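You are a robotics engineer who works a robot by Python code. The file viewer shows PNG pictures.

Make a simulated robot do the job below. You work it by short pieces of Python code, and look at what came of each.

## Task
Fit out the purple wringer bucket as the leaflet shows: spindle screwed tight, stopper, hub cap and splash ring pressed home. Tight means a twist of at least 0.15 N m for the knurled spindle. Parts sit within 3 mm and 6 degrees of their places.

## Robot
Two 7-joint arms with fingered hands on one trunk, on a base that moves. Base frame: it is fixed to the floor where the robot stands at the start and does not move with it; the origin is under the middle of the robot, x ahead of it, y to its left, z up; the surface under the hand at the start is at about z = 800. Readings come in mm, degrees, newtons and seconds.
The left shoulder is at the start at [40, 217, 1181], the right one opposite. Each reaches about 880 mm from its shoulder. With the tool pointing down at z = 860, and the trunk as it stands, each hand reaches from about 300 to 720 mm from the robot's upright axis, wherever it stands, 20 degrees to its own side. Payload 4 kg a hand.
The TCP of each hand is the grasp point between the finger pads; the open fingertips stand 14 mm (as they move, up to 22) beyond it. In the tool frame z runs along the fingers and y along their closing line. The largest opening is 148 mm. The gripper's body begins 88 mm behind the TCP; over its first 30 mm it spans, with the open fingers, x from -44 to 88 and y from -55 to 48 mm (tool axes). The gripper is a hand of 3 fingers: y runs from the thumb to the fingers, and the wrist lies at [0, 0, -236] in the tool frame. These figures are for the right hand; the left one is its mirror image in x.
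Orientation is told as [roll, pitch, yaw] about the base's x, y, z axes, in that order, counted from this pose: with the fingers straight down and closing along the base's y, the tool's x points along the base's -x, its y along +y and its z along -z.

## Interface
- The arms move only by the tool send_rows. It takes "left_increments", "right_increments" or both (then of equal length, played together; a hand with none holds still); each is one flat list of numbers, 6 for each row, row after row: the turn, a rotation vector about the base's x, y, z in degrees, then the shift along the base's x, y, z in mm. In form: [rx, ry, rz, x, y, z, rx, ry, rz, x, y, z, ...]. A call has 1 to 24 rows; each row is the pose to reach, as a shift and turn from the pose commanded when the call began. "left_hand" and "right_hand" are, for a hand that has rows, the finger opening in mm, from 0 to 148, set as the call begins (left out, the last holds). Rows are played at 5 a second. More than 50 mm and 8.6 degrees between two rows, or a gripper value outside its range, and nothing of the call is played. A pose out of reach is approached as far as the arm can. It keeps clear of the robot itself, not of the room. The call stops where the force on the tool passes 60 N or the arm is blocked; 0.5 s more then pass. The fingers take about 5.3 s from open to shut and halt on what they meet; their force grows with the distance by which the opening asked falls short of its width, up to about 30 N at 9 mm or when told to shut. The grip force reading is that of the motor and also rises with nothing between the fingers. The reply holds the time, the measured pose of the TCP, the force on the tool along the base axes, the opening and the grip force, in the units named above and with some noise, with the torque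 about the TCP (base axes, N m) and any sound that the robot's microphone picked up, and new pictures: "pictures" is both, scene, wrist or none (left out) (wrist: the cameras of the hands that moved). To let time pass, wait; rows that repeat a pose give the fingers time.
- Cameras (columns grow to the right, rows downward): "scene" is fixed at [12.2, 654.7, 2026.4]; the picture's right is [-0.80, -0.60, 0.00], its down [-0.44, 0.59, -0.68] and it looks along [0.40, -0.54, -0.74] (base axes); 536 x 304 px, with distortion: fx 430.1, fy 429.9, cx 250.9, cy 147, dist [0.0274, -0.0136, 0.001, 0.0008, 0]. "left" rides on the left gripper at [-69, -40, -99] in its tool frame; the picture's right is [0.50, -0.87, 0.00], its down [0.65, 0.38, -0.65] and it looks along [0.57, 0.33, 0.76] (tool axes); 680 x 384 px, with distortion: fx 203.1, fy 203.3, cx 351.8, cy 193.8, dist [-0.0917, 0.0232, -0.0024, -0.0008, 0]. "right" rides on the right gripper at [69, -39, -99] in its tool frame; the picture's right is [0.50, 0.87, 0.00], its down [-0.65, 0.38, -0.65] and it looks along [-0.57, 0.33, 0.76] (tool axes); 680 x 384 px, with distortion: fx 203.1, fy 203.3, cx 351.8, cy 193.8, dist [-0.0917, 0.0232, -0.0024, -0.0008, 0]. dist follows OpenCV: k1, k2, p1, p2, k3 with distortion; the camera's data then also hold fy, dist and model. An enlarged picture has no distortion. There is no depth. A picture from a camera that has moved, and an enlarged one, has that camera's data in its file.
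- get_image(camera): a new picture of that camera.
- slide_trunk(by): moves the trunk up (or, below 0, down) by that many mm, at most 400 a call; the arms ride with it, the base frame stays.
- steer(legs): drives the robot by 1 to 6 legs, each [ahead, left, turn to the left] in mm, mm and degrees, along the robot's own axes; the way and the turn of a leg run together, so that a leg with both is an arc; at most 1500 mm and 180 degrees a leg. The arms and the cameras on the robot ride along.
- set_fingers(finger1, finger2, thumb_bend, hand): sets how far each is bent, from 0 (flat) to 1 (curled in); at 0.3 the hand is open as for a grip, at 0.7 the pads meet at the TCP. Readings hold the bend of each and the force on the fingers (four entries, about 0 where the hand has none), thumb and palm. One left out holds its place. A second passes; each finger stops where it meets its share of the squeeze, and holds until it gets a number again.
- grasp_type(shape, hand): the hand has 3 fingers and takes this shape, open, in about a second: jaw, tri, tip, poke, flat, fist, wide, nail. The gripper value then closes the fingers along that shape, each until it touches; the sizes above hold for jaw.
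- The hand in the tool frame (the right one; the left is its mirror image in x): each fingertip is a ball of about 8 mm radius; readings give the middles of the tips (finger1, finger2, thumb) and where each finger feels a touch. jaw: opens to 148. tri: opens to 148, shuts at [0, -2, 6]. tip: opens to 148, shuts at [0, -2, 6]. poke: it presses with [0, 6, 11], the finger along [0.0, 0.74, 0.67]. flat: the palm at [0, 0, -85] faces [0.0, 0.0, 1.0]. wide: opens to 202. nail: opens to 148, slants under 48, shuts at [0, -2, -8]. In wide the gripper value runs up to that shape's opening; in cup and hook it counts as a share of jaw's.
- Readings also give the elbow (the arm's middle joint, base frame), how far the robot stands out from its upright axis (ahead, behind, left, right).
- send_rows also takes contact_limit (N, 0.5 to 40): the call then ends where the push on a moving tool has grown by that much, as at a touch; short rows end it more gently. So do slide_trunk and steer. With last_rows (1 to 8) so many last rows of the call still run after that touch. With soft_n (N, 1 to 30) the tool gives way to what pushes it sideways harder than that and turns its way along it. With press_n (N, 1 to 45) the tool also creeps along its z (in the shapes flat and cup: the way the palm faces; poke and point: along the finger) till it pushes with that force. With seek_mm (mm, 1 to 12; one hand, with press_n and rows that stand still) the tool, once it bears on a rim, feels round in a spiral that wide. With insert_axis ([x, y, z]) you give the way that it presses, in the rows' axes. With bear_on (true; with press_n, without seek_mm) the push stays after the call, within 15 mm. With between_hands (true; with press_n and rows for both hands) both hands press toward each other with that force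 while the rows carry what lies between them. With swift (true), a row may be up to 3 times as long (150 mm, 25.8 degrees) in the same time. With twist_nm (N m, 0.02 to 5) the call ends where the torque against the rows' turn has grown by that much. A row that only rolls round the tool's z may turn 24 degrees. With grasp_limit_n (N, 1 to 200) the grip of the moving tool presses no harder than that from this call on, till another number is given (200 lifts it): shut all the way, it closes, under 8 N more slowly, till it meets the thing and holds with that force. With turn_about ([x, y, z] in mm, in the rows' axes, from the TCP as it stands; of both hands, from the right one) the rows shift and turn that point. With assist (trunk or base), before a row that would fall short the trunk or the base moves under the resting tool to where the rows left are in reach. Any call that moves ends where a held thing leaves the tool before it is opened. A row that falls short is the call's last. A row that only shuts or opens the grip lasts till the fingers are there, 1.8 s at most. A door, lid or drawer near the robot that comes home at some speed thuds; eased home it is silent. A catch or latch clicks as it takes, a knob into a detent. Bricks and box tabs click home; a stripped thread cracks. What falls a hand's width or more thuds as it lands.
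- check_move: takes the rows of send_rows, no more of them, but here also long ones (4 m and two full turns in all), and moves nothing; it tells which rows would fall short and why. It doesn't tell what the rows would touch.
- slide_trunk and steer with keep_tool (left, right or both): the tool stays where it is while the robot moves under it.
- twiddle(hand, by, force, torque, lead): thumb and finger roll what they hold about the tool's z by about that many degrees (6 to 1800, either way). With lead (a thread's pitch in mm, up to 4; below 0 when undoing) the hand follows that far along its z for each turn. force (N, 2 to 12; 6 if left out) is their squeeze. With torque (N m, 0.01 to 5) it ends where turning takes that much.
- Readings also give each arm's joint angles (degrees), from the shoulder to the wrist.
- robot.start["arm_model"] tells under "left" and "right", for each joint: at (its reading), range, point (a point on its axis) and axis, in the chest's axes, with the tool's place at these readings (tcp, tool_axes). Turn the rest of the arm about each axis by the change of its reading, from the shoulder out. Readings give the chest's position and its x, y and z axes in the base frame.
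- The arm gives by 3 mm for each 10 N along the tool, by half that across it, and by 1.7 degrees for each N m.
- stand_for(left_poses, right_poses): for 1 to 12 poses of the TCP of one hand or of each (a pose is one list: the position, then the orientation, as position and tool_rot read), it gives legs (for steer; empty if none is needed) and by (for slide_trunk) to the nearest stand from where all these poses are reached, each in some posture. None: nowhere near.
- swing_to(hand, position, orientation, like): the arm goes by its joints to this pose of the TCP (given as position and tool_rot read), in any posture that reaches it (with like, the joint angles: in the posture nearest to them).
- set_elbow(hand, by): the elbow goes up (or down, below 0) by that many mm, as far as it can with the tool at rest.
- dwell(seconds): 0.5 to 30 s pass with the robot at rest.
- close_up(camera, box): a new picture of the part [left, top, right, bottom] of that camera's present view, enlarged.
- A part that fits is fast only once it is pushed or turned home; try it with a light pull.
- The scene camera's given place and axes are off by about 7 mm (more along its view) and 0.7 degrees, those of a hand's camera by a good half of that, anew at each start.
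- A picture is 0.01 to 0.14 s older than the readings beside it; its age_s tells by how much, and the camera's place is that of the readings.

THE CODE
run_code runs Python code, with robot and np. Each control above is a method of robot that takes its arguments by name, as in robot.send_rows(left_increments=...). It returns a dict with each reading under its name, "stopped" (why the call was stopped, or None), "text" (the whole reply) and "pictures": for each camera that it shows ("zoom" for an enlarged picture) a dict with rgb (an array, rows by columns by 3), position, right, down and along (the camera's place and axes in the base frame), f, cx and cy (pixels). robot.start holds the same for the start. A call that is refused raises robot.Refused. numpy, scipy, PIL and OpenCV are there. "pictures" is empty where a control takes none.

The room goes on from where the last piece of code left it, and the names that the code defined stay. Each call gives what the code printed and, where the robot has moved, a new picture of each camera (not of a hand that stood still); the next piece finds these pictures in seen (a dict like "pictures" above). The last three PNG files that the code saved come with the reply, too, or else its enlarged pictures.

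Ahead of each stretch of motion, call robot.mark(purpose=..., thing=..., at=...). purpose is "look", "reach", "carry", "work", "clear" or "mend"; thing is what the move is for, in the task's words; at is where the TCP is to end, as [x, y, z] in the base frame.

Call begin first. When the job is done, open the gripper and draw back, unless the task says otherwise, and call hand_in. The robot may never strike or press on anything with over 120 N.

Request:
begin()

```text
The code runs in /workdir/runs/start0.
clock: 0.0
left_position: [482.3, 28.2, 1112.5]
left_tool_rot: [0.1, 0.0, 0.1]
left_contact_force: [0.3, 0.8, 0.6]
left_torque: [0.03, 0.01, -0.01]
left_finger_gap: 147.9
left_gripper_force: 0.1
left_shape: jaw
left_bend: [0.3, 0.3, 0.3]
left_finger forces: [0.0, 0.0, 0.1, 0.0, 0.0, 0.0]
left_fingertips: [[-70.5, 40.5, 6.6], [71.1, 40.8, 5.7], [-0.4, -81.6, 6.3]]
left_joint angles: [115.1, 15.5, -96.1, 89.0, -102.2, 111.3, -53.6]
left_elbow: [364.8, 286.9, 1328.1]
right_position: [389.8, -360.1, 1170.5]
right_tool_rot: [0.1, 0.1, -0.1]
right_contact_force: [0.1, 0.4, 0.3]
right_torque: [0.0, -0.02, 0.02]
right_finger_gap: 147.8
right_gripper_force: 0.0
right_shape: jaw
right_bend: [0.3, 0.3, 0.3]
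right_finger forces: [0.0, 0.1, 0.0, 0.1, 0.1, 0.1]
right_fingertips: [[71.0, 40.9, 6.5], [-70.8, 40.9, 6.0], [0.3, -82.4, 6.4]]
right_joint angles: [119.8, 63.1, -84.9, 107.0, -132.2, 155.0, 73.9]
right_elbow: [208.0, -529.8, 1282.0]
trunk travel left (down, up): [-352.0, 154.0]
robot x, y, heading: [2.5, -2.1, -0.0]
stands out: [577.0, 276.0, 347.0, 601.0]
chest position: [4.6, -1.5, 1180.6]
chest axes: [[1.0, 0.0, -0.0042], [0.0, 1.0, 0.0015], [0.0042, -0.0015, 1.0]]
at 0 s; pictures: scene, right, left
```

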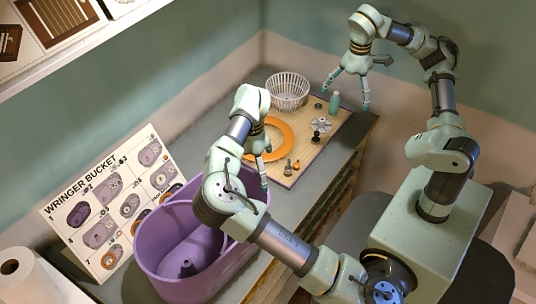

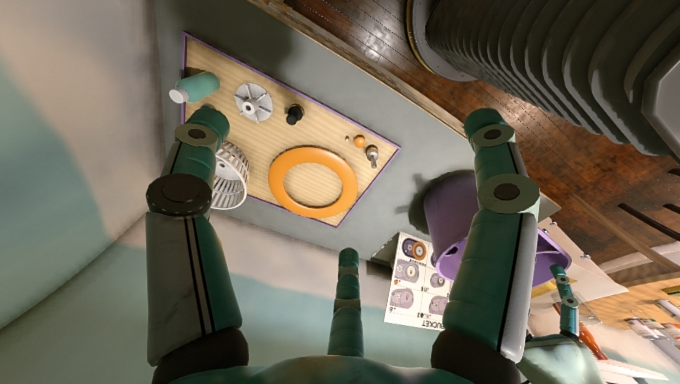

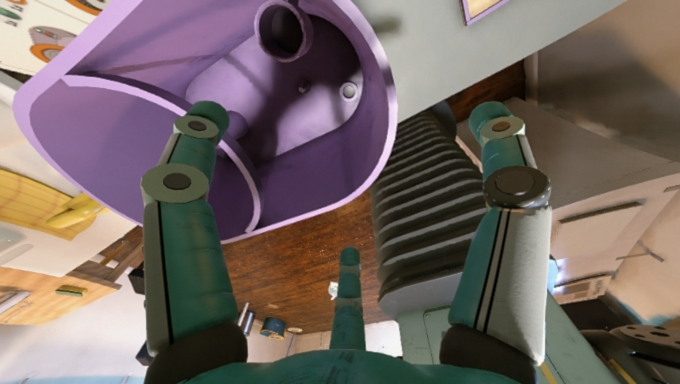

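```python
from PIL import Image
import cv2
def save(p,name,s=1):
    im=Image.fromarray(p['rgb'] if isinstance(p,dict) else p)
    if s!=1: im=im.resize((int(im.width*s),int(im.height*s)),Image.LANCZOS)
    im.save(name)
def cu(cam,box,name=None):
    r=robot.close_up(camera=cam,box=box)
    p=r['pictures']['zoom']
    if name: save(p,name)
    return p
p=cu('scene',[30,115,200,290],'a.png')
print(p['rgb'].shape,{k:v for k,v in p.items() if k!='rgb'})
p=cu('scene',[230,60,380,200],'b.png')
p=cu('scene',[120,150,290,304],'c.png')
print(robot.start.keys())
print(robot.start['arm_model'])
```

```text
(306, 536, 3) {'position': array([  12.2,  654.7, 2026.4]), 'right': array([-0.8028, -0.5962,  0.    ]), 'down': array([-0.4387,  0.5907, -0.6772]), 'along': array([ 0.4038, -0.5437, -0.7358]), 'f': 754.9, 'cx': 499.9, 'cy': 56.1, 'age_s': 0.098}
dict_keys(['stopped', 'text', 'clock', 'left_position', 'left_tool_rot', 'left_contact_force', 'left_torque', 'left_finger_gap', 'left_gripper_force', 'left_shape', 'left_bend', 'left_finger forces', 'left_fingertips', 'left_joint angles', 'left_elbow', 'right_position', 'right_tool_rot', 'right_contact_force', 'right_torque', 'right_finger_gap', 'right_gripper_force', 'right_shape', 'right_bend', 'right_finger forces', 'right_fingertips', 'right_joint angles', 'right_elbow', 'trunk travel left (down, up)', 'robot x, y, heading', 'stands out', 'chest position', 'chest axes', 'pictures', 'arm_model'])
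{'left': {'at': [115.12, 15.5, -96.1, 89.02, -102.24, 111.29, -53.64], 'range': [[-66.0, 170.0], [-23.0, 147.0], [-147.0, 147.0], [2.0, 144.0], [-164.0, 164.0], [-164.0, 164.0], [-172.0, 172.0]], 'point': [[35.0, 148.2, 0.8], [35.0, 218.3, 0.6], [130.4, 247.7, 45.8], [361.6, 287.3, 151.9], [414.3, 211.1, 166.6], [471.1, 31.0, 171.5], [471.5, 30.9, 116.5]], 'axis': [[0.0, -1.0, 0.0015], [-0.4284, 0.0014, 0.9036], [-0.8708, -0.2678, -0.4124], [0.4003, 0.101, -0.9108], [-0.3003, 0.9535, -0.0263], [0.5089, 0.6987, 0.5027], [-0.0077, 0.002, 1.0]], 'slides': [False, False, False, False, False, False, False], 'tcp': [472.9, 30.6, -64.1], 'tool_axes': [[-1.0, -0.0009, -0.0077], [-0.0009, 1.0, -0.002], [0.0077, -0.002, -1.0]]}, 'right': {'at': [119.81, 63.12, -84.86, 107.03, -132.23, 154.96, 73.94], 'range': [[-66.0, 170.0], [-23.0, 147.0], [-147.0, 147.0], [2.0, 144.0], [-164.0, 164.0], [-164.0, 164.0], [-172.0, 172.0]], 'point': [[35.0, -144.6, 1.2], [35.0, -214.8, 1.3], [77.9, -312.5, 26.3], [199.7, -526.9, 100.2], [268.7, -486.9, 149.7], [377.8, -356.1, 231.4], [378.2, -356.2, 176.4]], 'axis': [[0.0, -1.0, 0.0015], [0.5009, -0.0013, -0.8655], [0.3914, -0.8916, 0.2278], [-0.568, -0.0393, 0.8221], [0.5776, 0.6925, 0.4322], [0.2435, 0.8311, -0.5], [0.0074, -0.0019, -1.0]], 'slides': [False, False, False, False, False, False, False], 'tcp': [379.5, -356.6, -4.3], 'tool_axes': [[-1.0, 0.0003, -0.0074], [0.0003, 1.0, -0.0019], [0.0074, -0.0019, -1.0]]}}
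at 0 s; pictures: a.png, b.png, c.png
```

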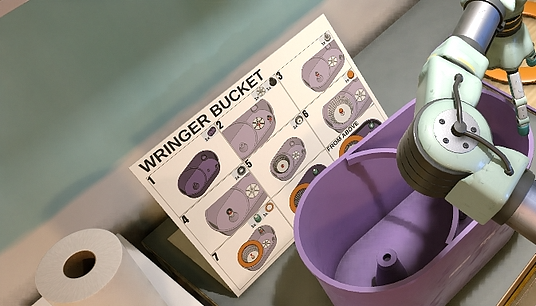

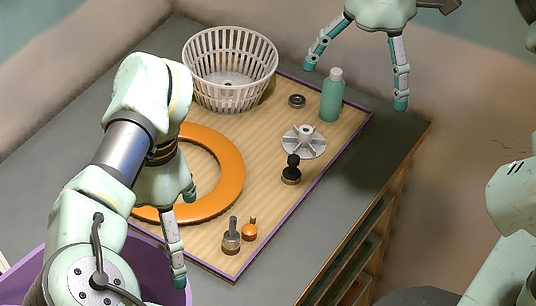

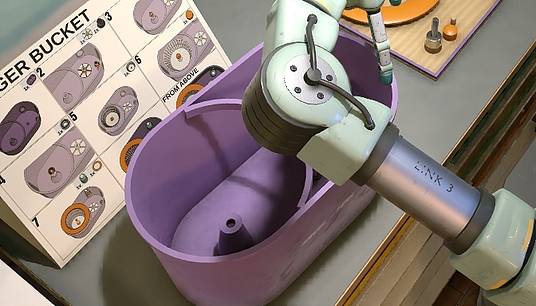

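```python
def cuc(cam,cx,cy,w,name=None,s=2):
    W,H=(536,304) if cam=='scene' else (680,384)
    h=w*H/W
    box=[cx-w/2,cy-h/2,cx+w/2,cy+h/2]
    box=[float(max(0,box[0])),float(max(0,box[1])),float(min(W,box[2])),float(min(H,box[3]))]
    p=cu(cam,box)
    if name: save(p,name,s)
    return p
p=cuc('scene',90,205,80,'a.png')
p=cuc('scene',135,160,80,'b.png')
p=cuc('scene',105,245,80,'c.png')
```

```text
at 0 s; pictures: a.png, b.png, c.png
```

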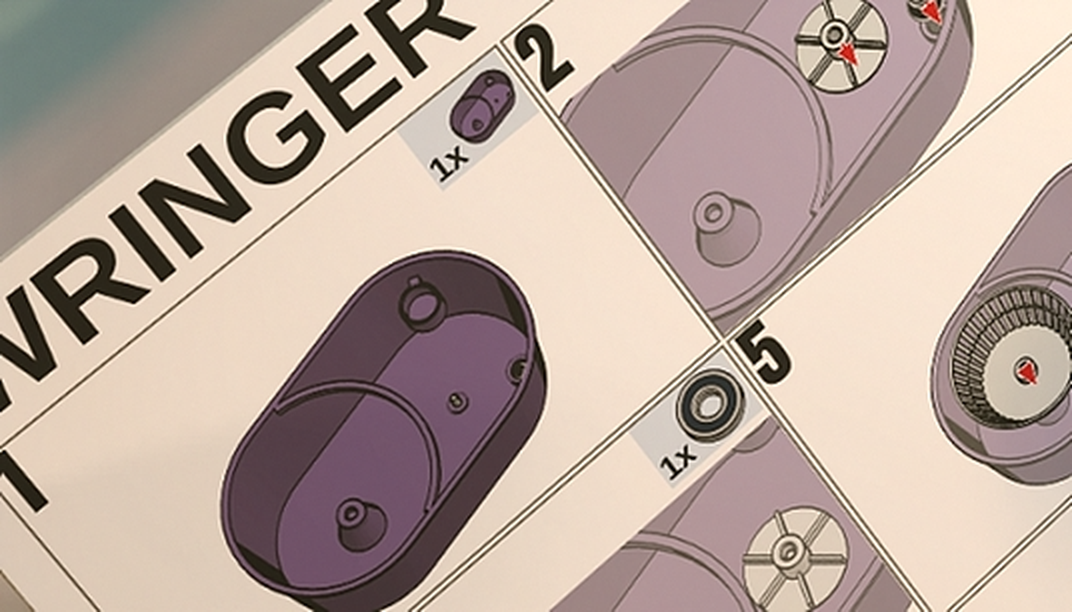

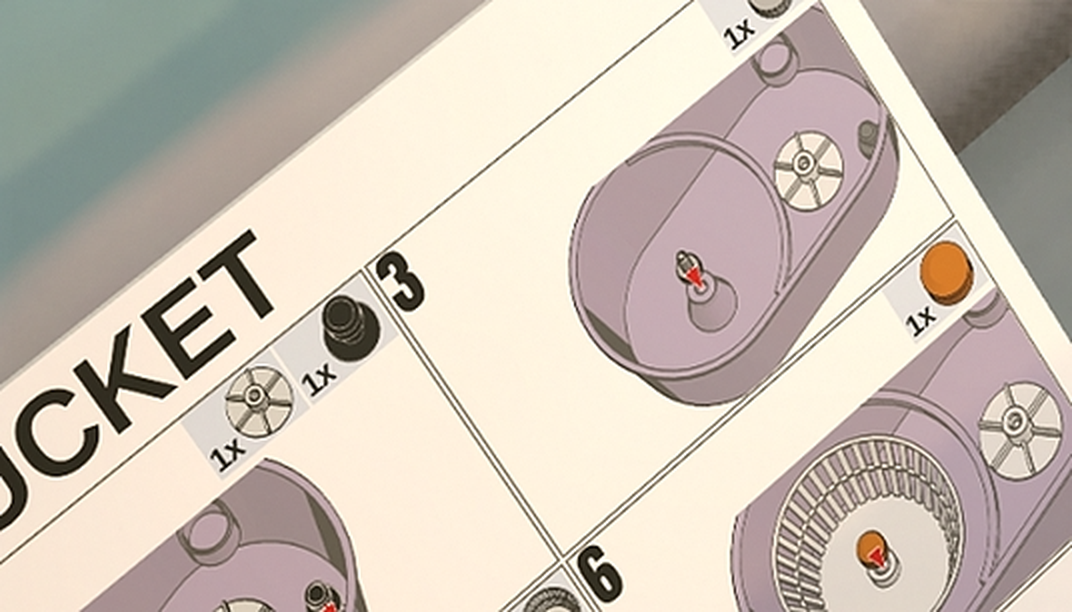

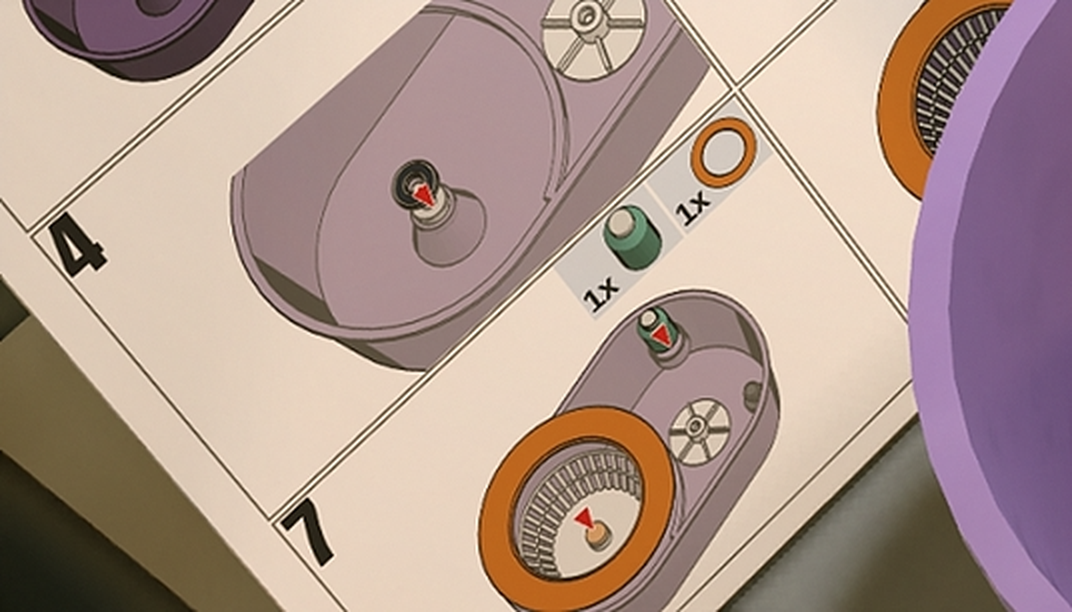

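```python
p=cuc('scene',125,208,70,'a.png')
p=cuc('scene',155,185,70,'b.png')
p=cuc('scene',140,145,60,'c.png')
```

```text
at 0 s; pictures: a.png, b.png, c.png
```

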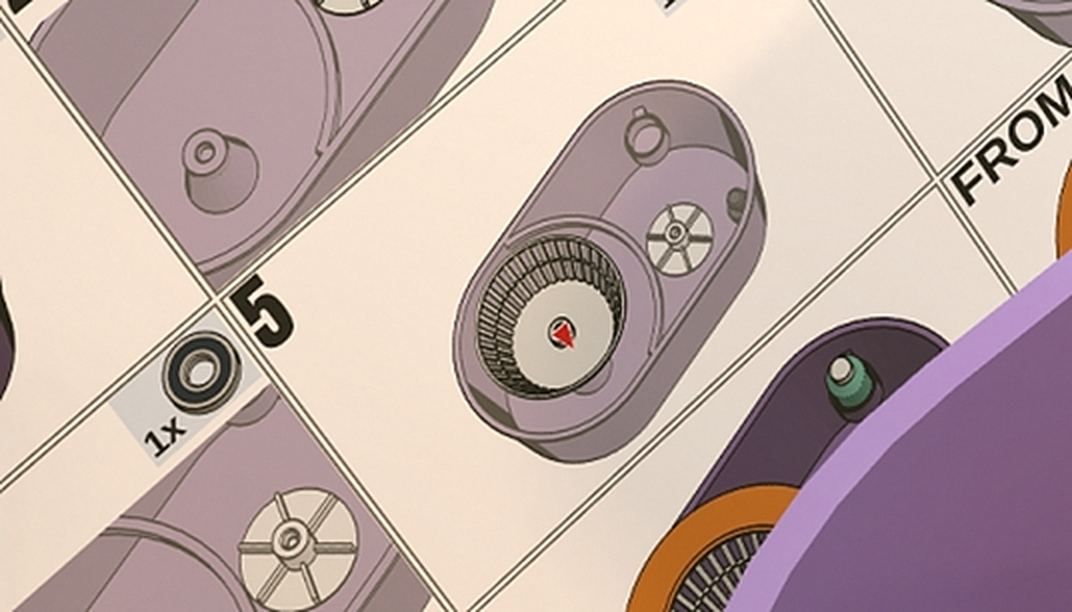

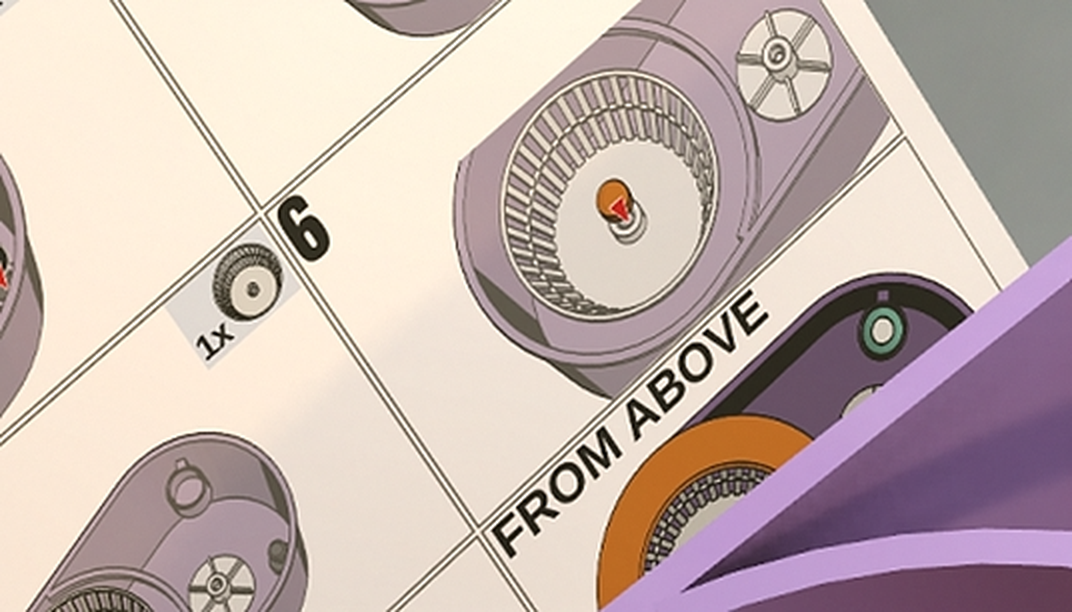

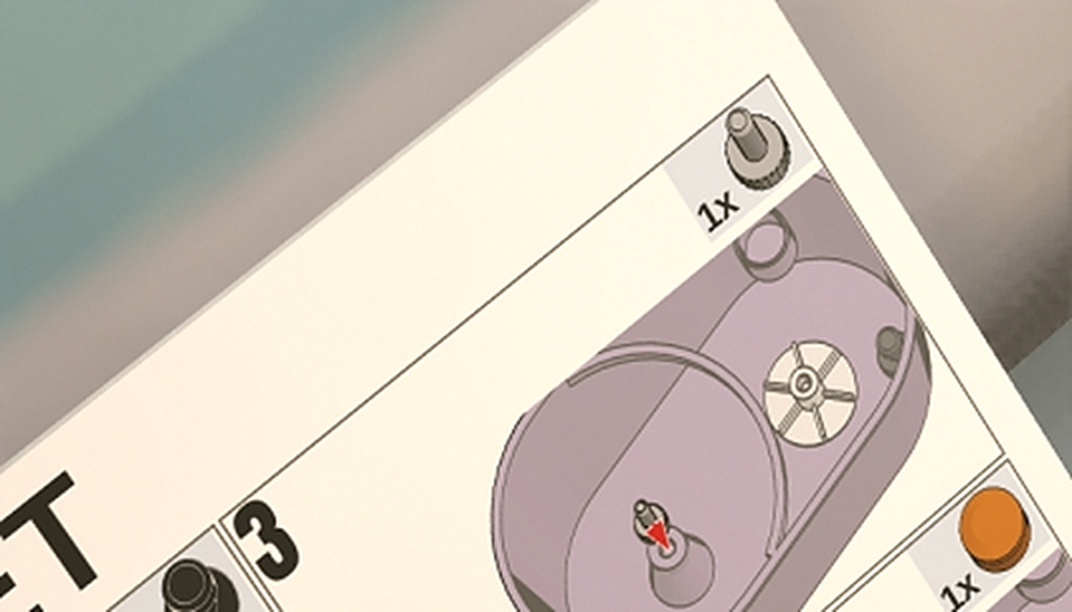

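```python
p=cuc('scene',294,166,60,'a.png')
p=cuc('scene',320,128,70,'b.png')
p=cuc('scene',322,103,70,'c.png')
```

```text
at 0 s; pictures: a.png, b.png, c.png
```

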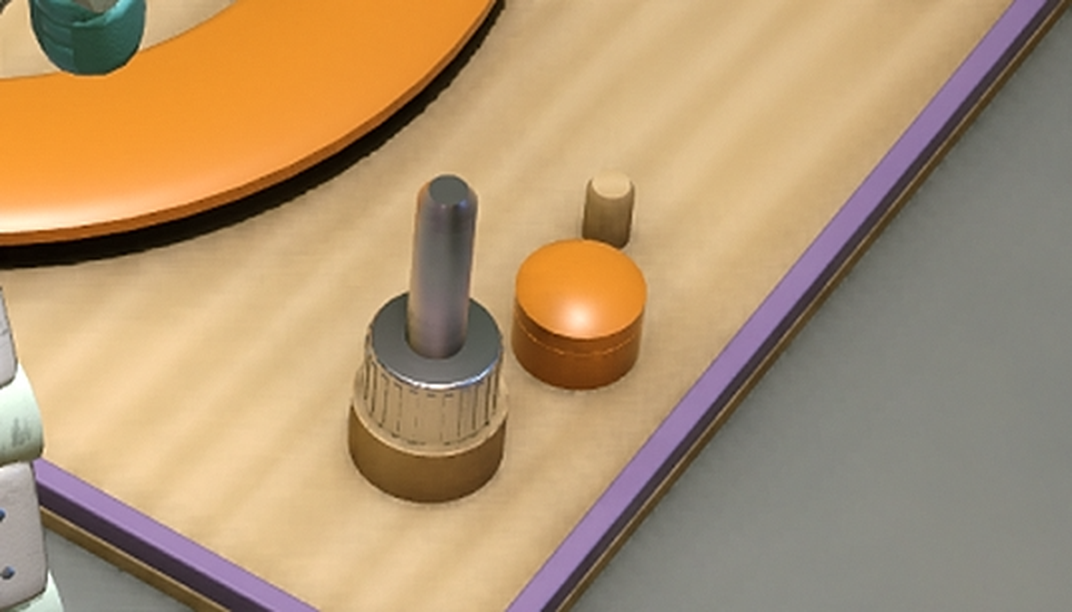

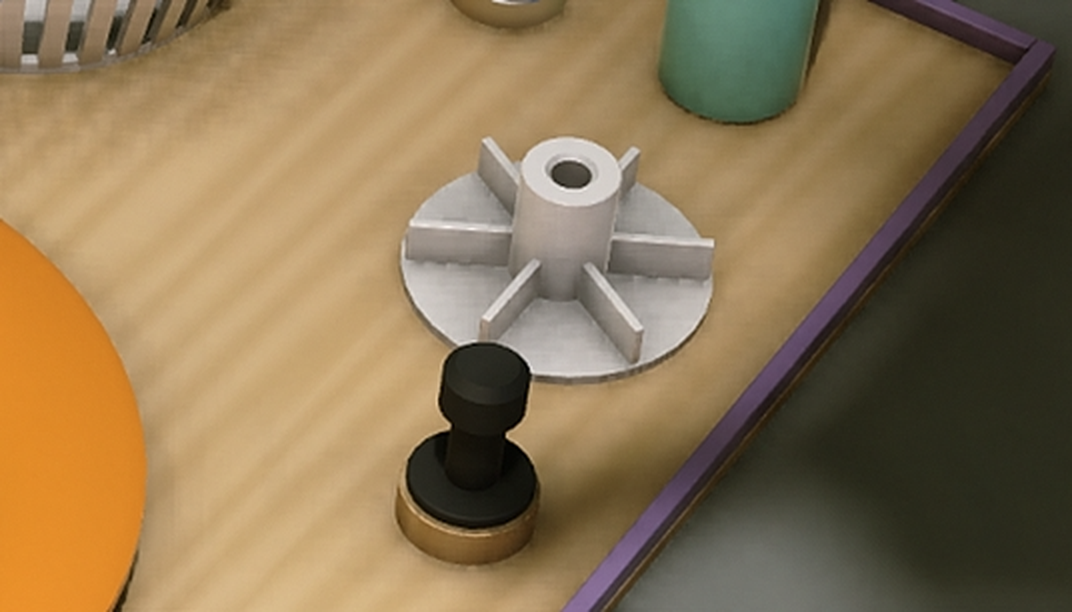

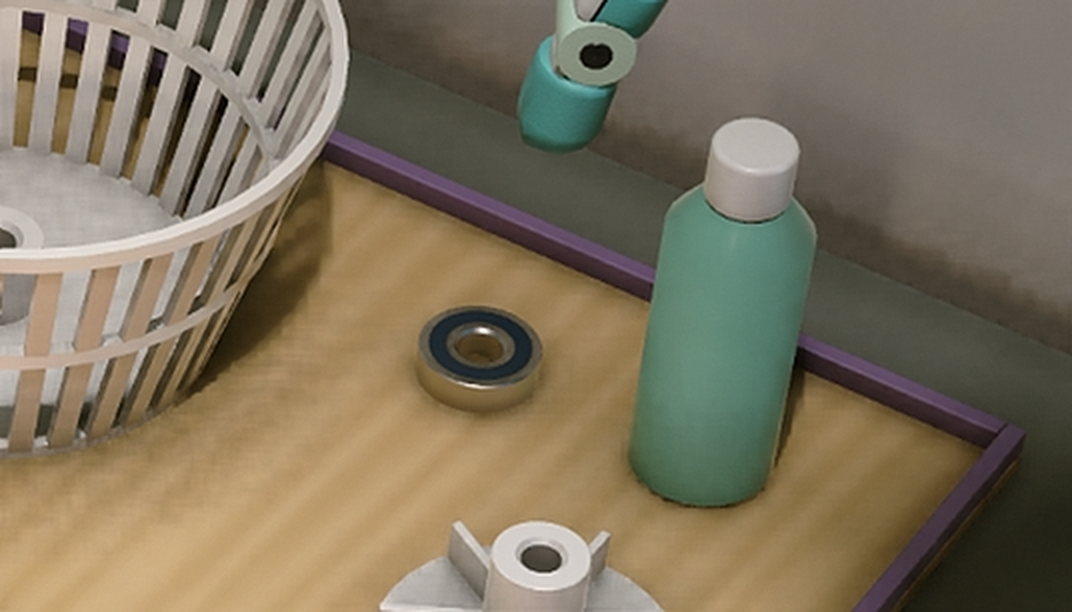

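```python
p=cuc('scene',287,92,84,'a.png')
p=cuc('scene',267,140,90,'b.png')
p=cuc('scene',190,268,70,'c.png')
```

```text
at 0 s; pictures: a.png, b.png, c.png
```

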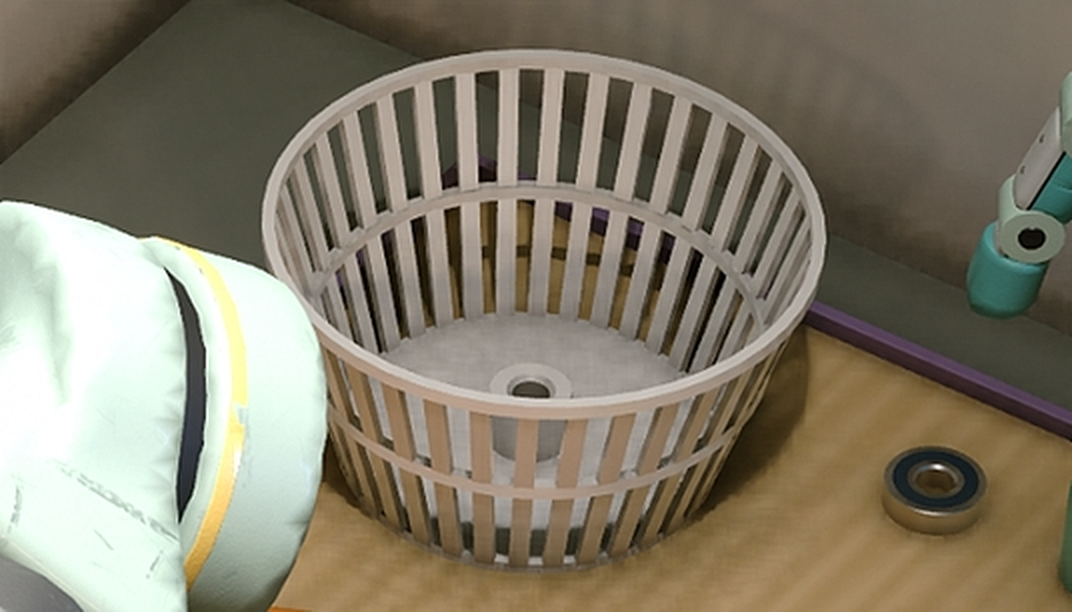

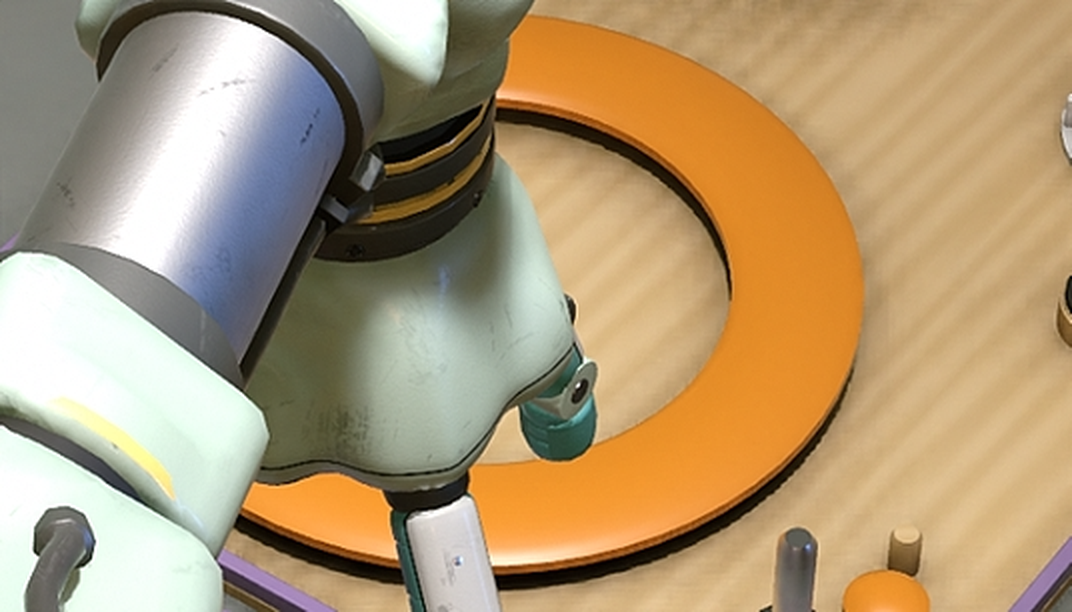

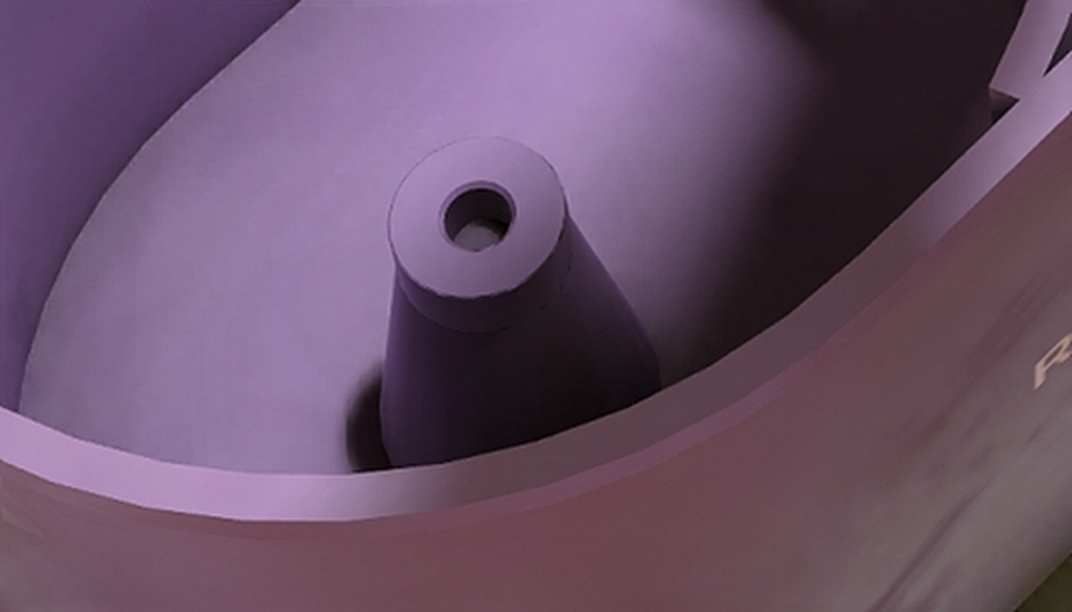

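```python
p=cuc('right',280,125,300,'a.png')
p=cuc('left',310,70,220,'b.png')
p=cuc('left',210,120,420,'c.png')
print({k:v for k,v in p.items() if k!='rgb'})
print({c:{k:v for k,v in p.items() if k!='rgb'} for c,p in robot.start['pictures'].items()})
```

```text
{'position': array([ 550.4,  -12.6, 1211. ]), 'right': array([-4.978e-01, -8.673e-01,  5.000e-04]), 'down': array([-0.6559,  0.377 ,  0.654 ]), 'along': array([-0.5674,  0.3252, -0.7565]), 'f': 304.2, 'cx': 560.3, 'cy': 312.0, 'age_s': 0.087}
{'scene': {'position': array([  12.2,  654.7, 2026.4]), 'right': array([-0.8028, -0.5962,  0.    ]), 'down': array([-0.4387,  0.5907, -0.6772]), 'along': array([ 0.4038, -0.5437, -0.7358]), 'f': 430.1, 'cx': 250.9, 'cy': 147.0, 'fy': 429.9, 'dist': array([ 0.0274, -0.0136,  0.001 ,  0.0008,  0.    ]), 'model': 'radial', 'age_s': 0.098}, 'right': {'position': array([ 321.9, -400.4, 1270.7]), 'right': array([-0.5   ,  0.8661,  0.0018]), 'down': array([0.6567, 0.3778, 0.6528]), 'along': array([ 0.5646,  0.3275, -0.7576]), 'f': 203.1, 'cx': 351.8, 'cy': 193.8, 'fy': 203.3, 'dist': array([-0.0917,  0.0232, -0.0024, -0.0008,  0.    ]), 'model': 'radial', 'age_s': 0.1}, 'left': {'position': array([ 550.4,  -12.6, 1211. ]), 'right': array([-4.978e-01, -8.673e-01,  5.000e-04]), 'down': array([-0.6559,  0.377 ,  0.654 ]), 'along': array([-0.5674,  0.3252, -0.7565]), 'f': 203.1, 'cx': 351.8, 'cy': 193.8, 'fy': 203.3, 'dist': array([-0.0917,  0.0232, -0.0024, -0.0008,  0.    ]), 'model': 'radial', 'age_s': 0.087}}
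at 0 s; pictures: a.png, b.png, c.png
```

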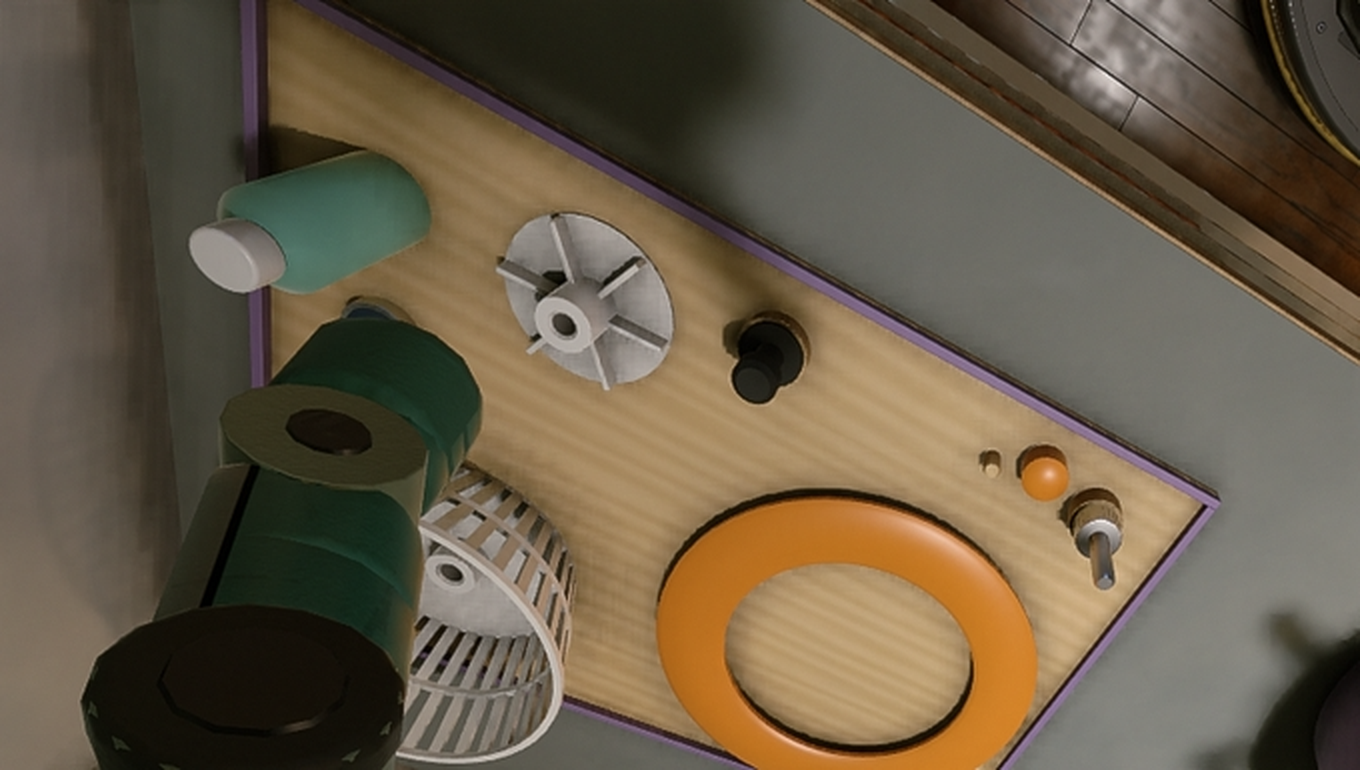

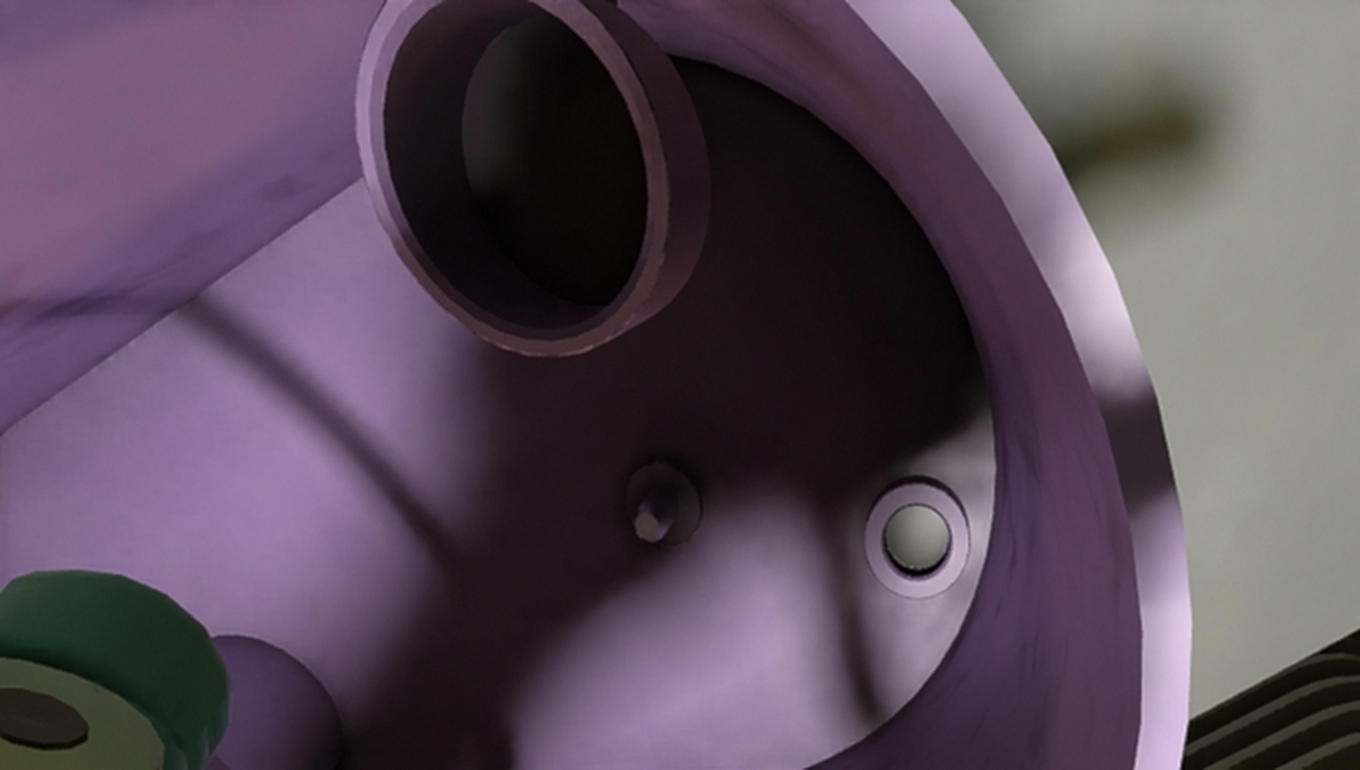

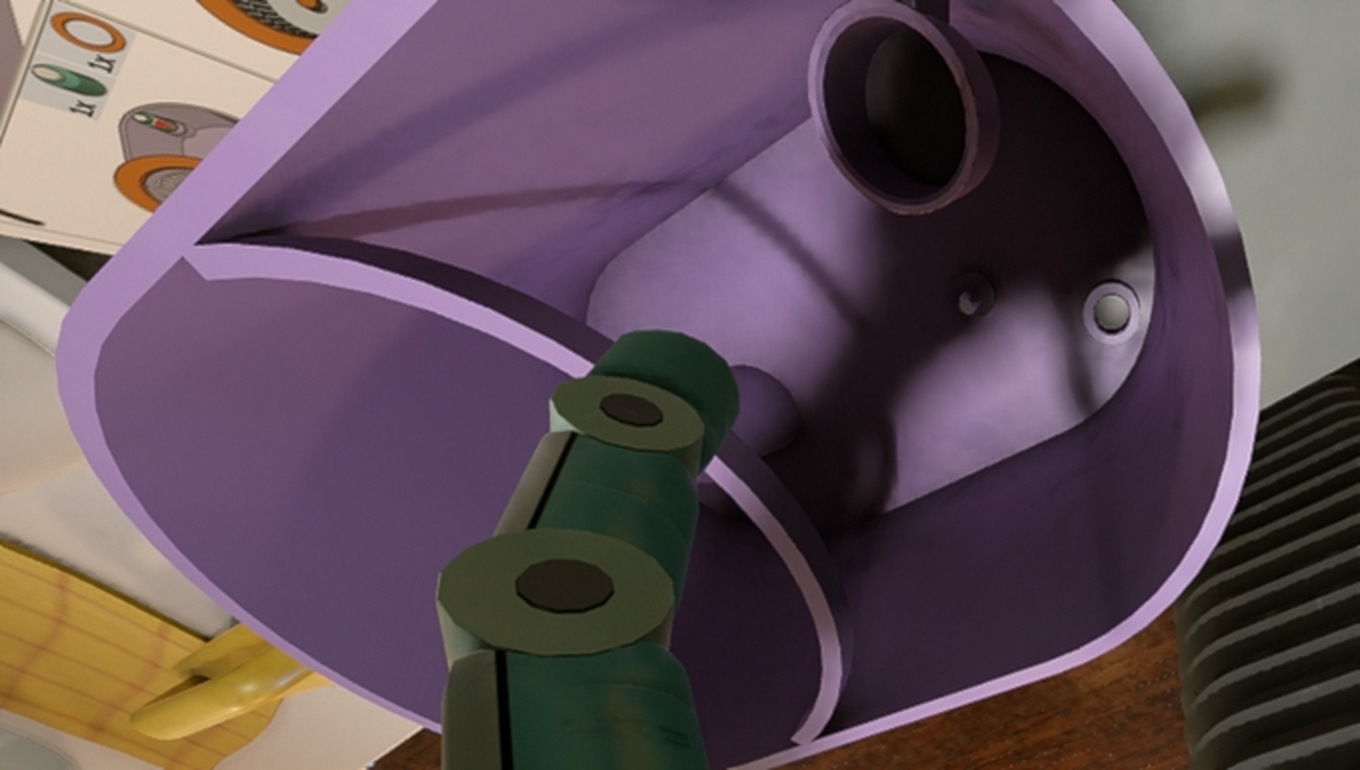

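```python
np.set_printoptions(precision=1,suppress=True,linewidth=160)
from scipy.spatial.transform import Rotation as Rot
from scipy.optimize import least_squares
def ray(p,u,v,s=2):
    u=(u+0.5)/s-0.5; v=(v+0.5)/s-0.5
    if 'dist' in p:
        K=np.array([[p['f'],0,p['cx']],[0,p['fy'],p['cy']],[0,0,1.]])
        x,y=cv2.undistortPointsIter(np.array([[[u,v]]],float),K,np.array(p['dist']),None,None,(3,100,1e-9))[0,0]
    else:
        x=(u-p['cx'])/p['f']; y=(v-p['cy'])/p['f']
    d=np.array(p['along'])+x*np.array(p['right'])+y*np.array(p['down'])
    return np.array(p['position'],float),d/np.linalg.norm(d)
def onz(r,z):
    o,d=r; return o+d*(z-o[2])/d[2]
def tri(*rs):
    A=np.zeros((3,3));b=np.zeros(3)
    for o,d in rs:
        M=np.eye(3)-np.outer(d,d);A+=M;b+=M@o
    X=np.linalg.solve(A,b)
    return X,np.array([np.linalg.norm(np.cross(X-o,d)) for o,d in rs])
def proj(p,X,s=2):
    X=np.atleast_2d(np.array(X,float))-p['position']
    z=X@p['along'];x=X@p['right']/z;y=X@p['down']/z
    if 'dist' in p:
        k1,k2,p1,p2,k3=p['dist'];r2=x*x+y*y
        g=1+k1*r2+k2*r2*r2
        x,y=x*g+2*p1*x*y+p2*(r2+2*x*x),y*g+p1*(r2+2*y*y)+2*p2*x*y
    u=x*p['f']+p['cx'];v=y*p.get('fy',p['f'])+p['cy']
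    return np.stack([(u+.5)*s-.5,(v+.5)*s-.5],1)
P={}
P['s_sp']=cuc('scene',294,166,60);P['s_imp']=cuc('scene',320,128,70);P['s_bot']=cuc('scene',322,103,70)
P['s_bas']=cuc('scene',287,92,84);P['s_ring']=cuc('scene',267,140,90);P['s_post']=cuc('scene',190,268,70)
P['r0']=cuc('right',280,125,300);P['l0']=cuc('left',310,70,220);P['l1']=cuc('left',210,120,420)
for n,a,b in [('spindle top',('s_sp',447,190),(1105,581)),('cap top',('s_sp',581,287),(1046,479)),('peg top',('s_sp',610,185),(991,471)),
 ('stopper top',('s_imp',486,366),(753,382)),('imp top',('s_imp',570,172),(563,324)),('bottle top',('s_bot',754,146),(222,257)),('tray corner',('s_bot',1025,435),(1221,500)),('basket hub',('s_bas',531,387),(450,572))]:
    print(n,*tri(ray(P[a[0]],a[1],a[2]),ray(P['r0'],*b)))
P['s_b1']=cuc('scene',205,235,200,'a.png')
P['s_b2']=cuc('scene',185,262,130,'b.png')
P['r1']=cuc('right',490,230,220,'c.png')
```

```text
spindle top [ 508.  -228.8  878.6] [8.7 8.7]
cap top [ 497.9 -270.2  816.3] [9. 9.]
peg top [ 509.6 -299.6  814.2] [9.7 9.7]
stopper top [ 511.5 -431.6  851.1] [9. 9.]
imp top [ 537.3 -521.6  835.6] [9.5 9.5]
bottle top [ 535.8 -613.6  914.8] [9.4 9.4]
tray corner [ 356.4 -328.  1121.5] [12.7 12.7]
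basket hub [ 722.4 -550.1  832.3] [8.7 8.7]
at 0 s; pictures: a.png, b.png, c.png
```

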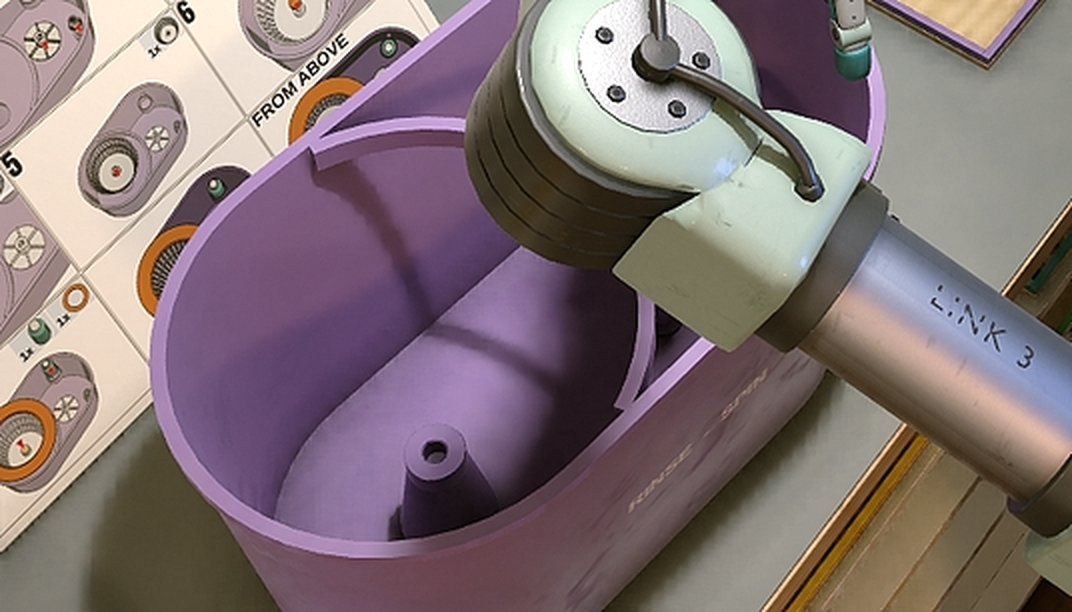

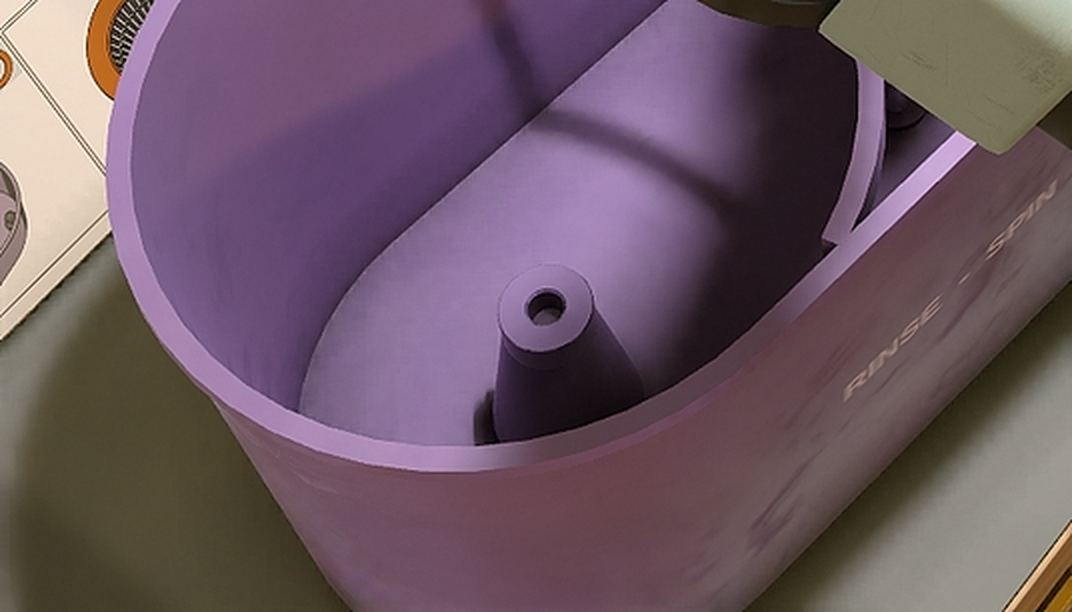

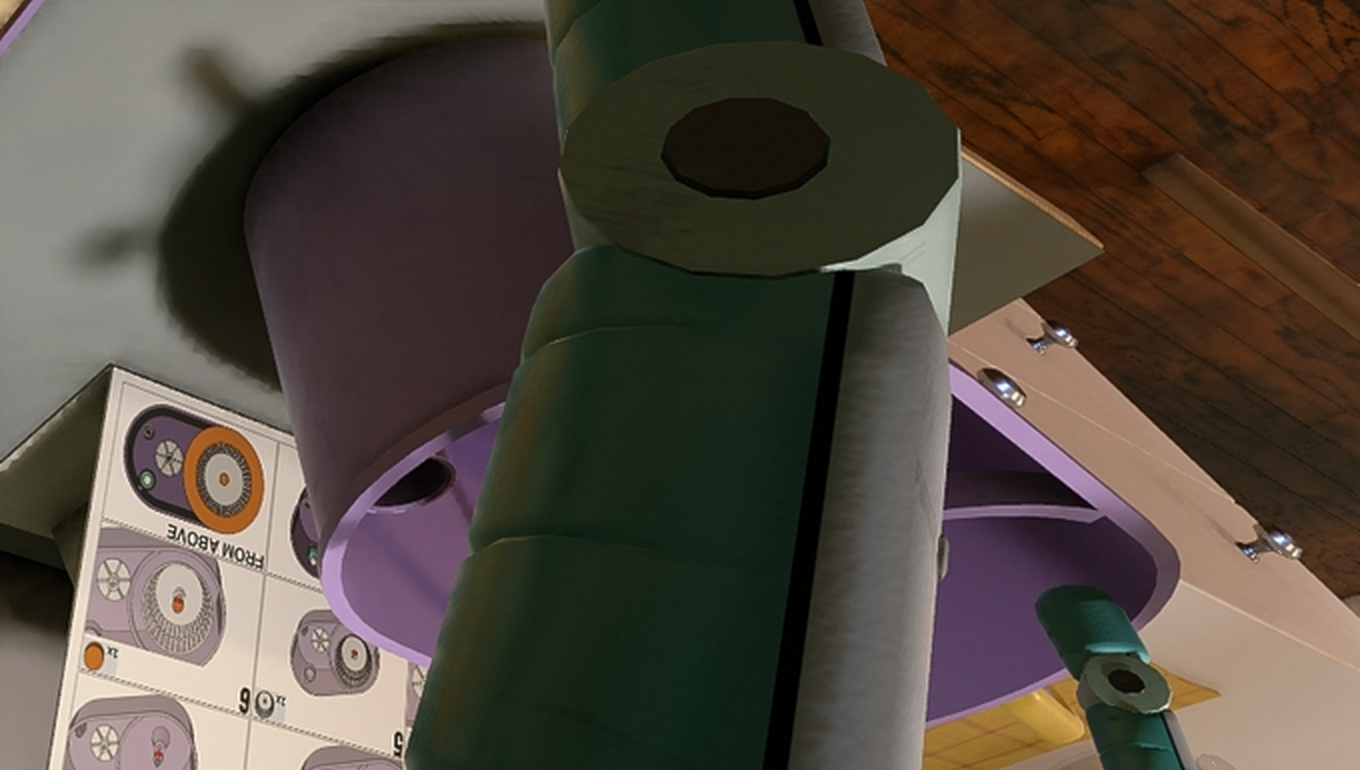

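```python
R0=np.diag([-1.,1,-1])
def toolR(rpy): return Rot.from_euler('xyz',rpy,degrees=True).as_matrix()@R0
def rpy_of(R): return Rot.from_matrix(R@R0).as_euler('xyz',degrees=True)
S=robot.start
def tips(r,h): return np.array(r[h+'_position'])+np.array(r[h+'_fingertips'])@toolR(r[h+'_tool_rot']).T
def mark_img(p,pts,name,s=2,col=(255,0,0),rad=4):
    im=np.array(Image.fromarray(p['rgb']).resize((p['rgb'].shape[1]*s,p['rgb'].shape[0]*s),Image.LANCZOS))
    for u,v in proj(p,pts,s):
        if abs(u)<5000 and abs(v)<5000: cv2.circle(im,(int(round(u)),int(round(v))),rad,col,1)
    Image.fromarray(im).save(name)
T=np.vstack([tips(S,'left'),tips(S,'right')]);print(T,proj(S['pictures']['scene'],T,1))
P['s_rt']=cuc('scene',345,95,70);mark_img(P['s_rt'],T,'a.png')
P['s_lt']=cuc('scene',265,170,100);mark_img(P['s_lt'],T,'b.png')
P['r2']=cuc('right',350,190,420);mark_img(P['r2'],T,'c.png')
```

```text
[[ 552.7   68.8 1106. ]
 [ 411.1   68.9 1106.9]
 [ 482.8  -53.4 1106.1]
 [ 318.9 -319.1 1164.2]
 [ 460.7 -319.3 1164.4]
 [ 389.3 -442.5 1164. ]] [[220.9 161.2]
 [261.7 184.8]
 [266.1 146.5]
 [362.9 104.9]
 [321.6  86.7]
 [360.4  75.5]]
at 0 s; pictures: a.png, b.png, c.png
```

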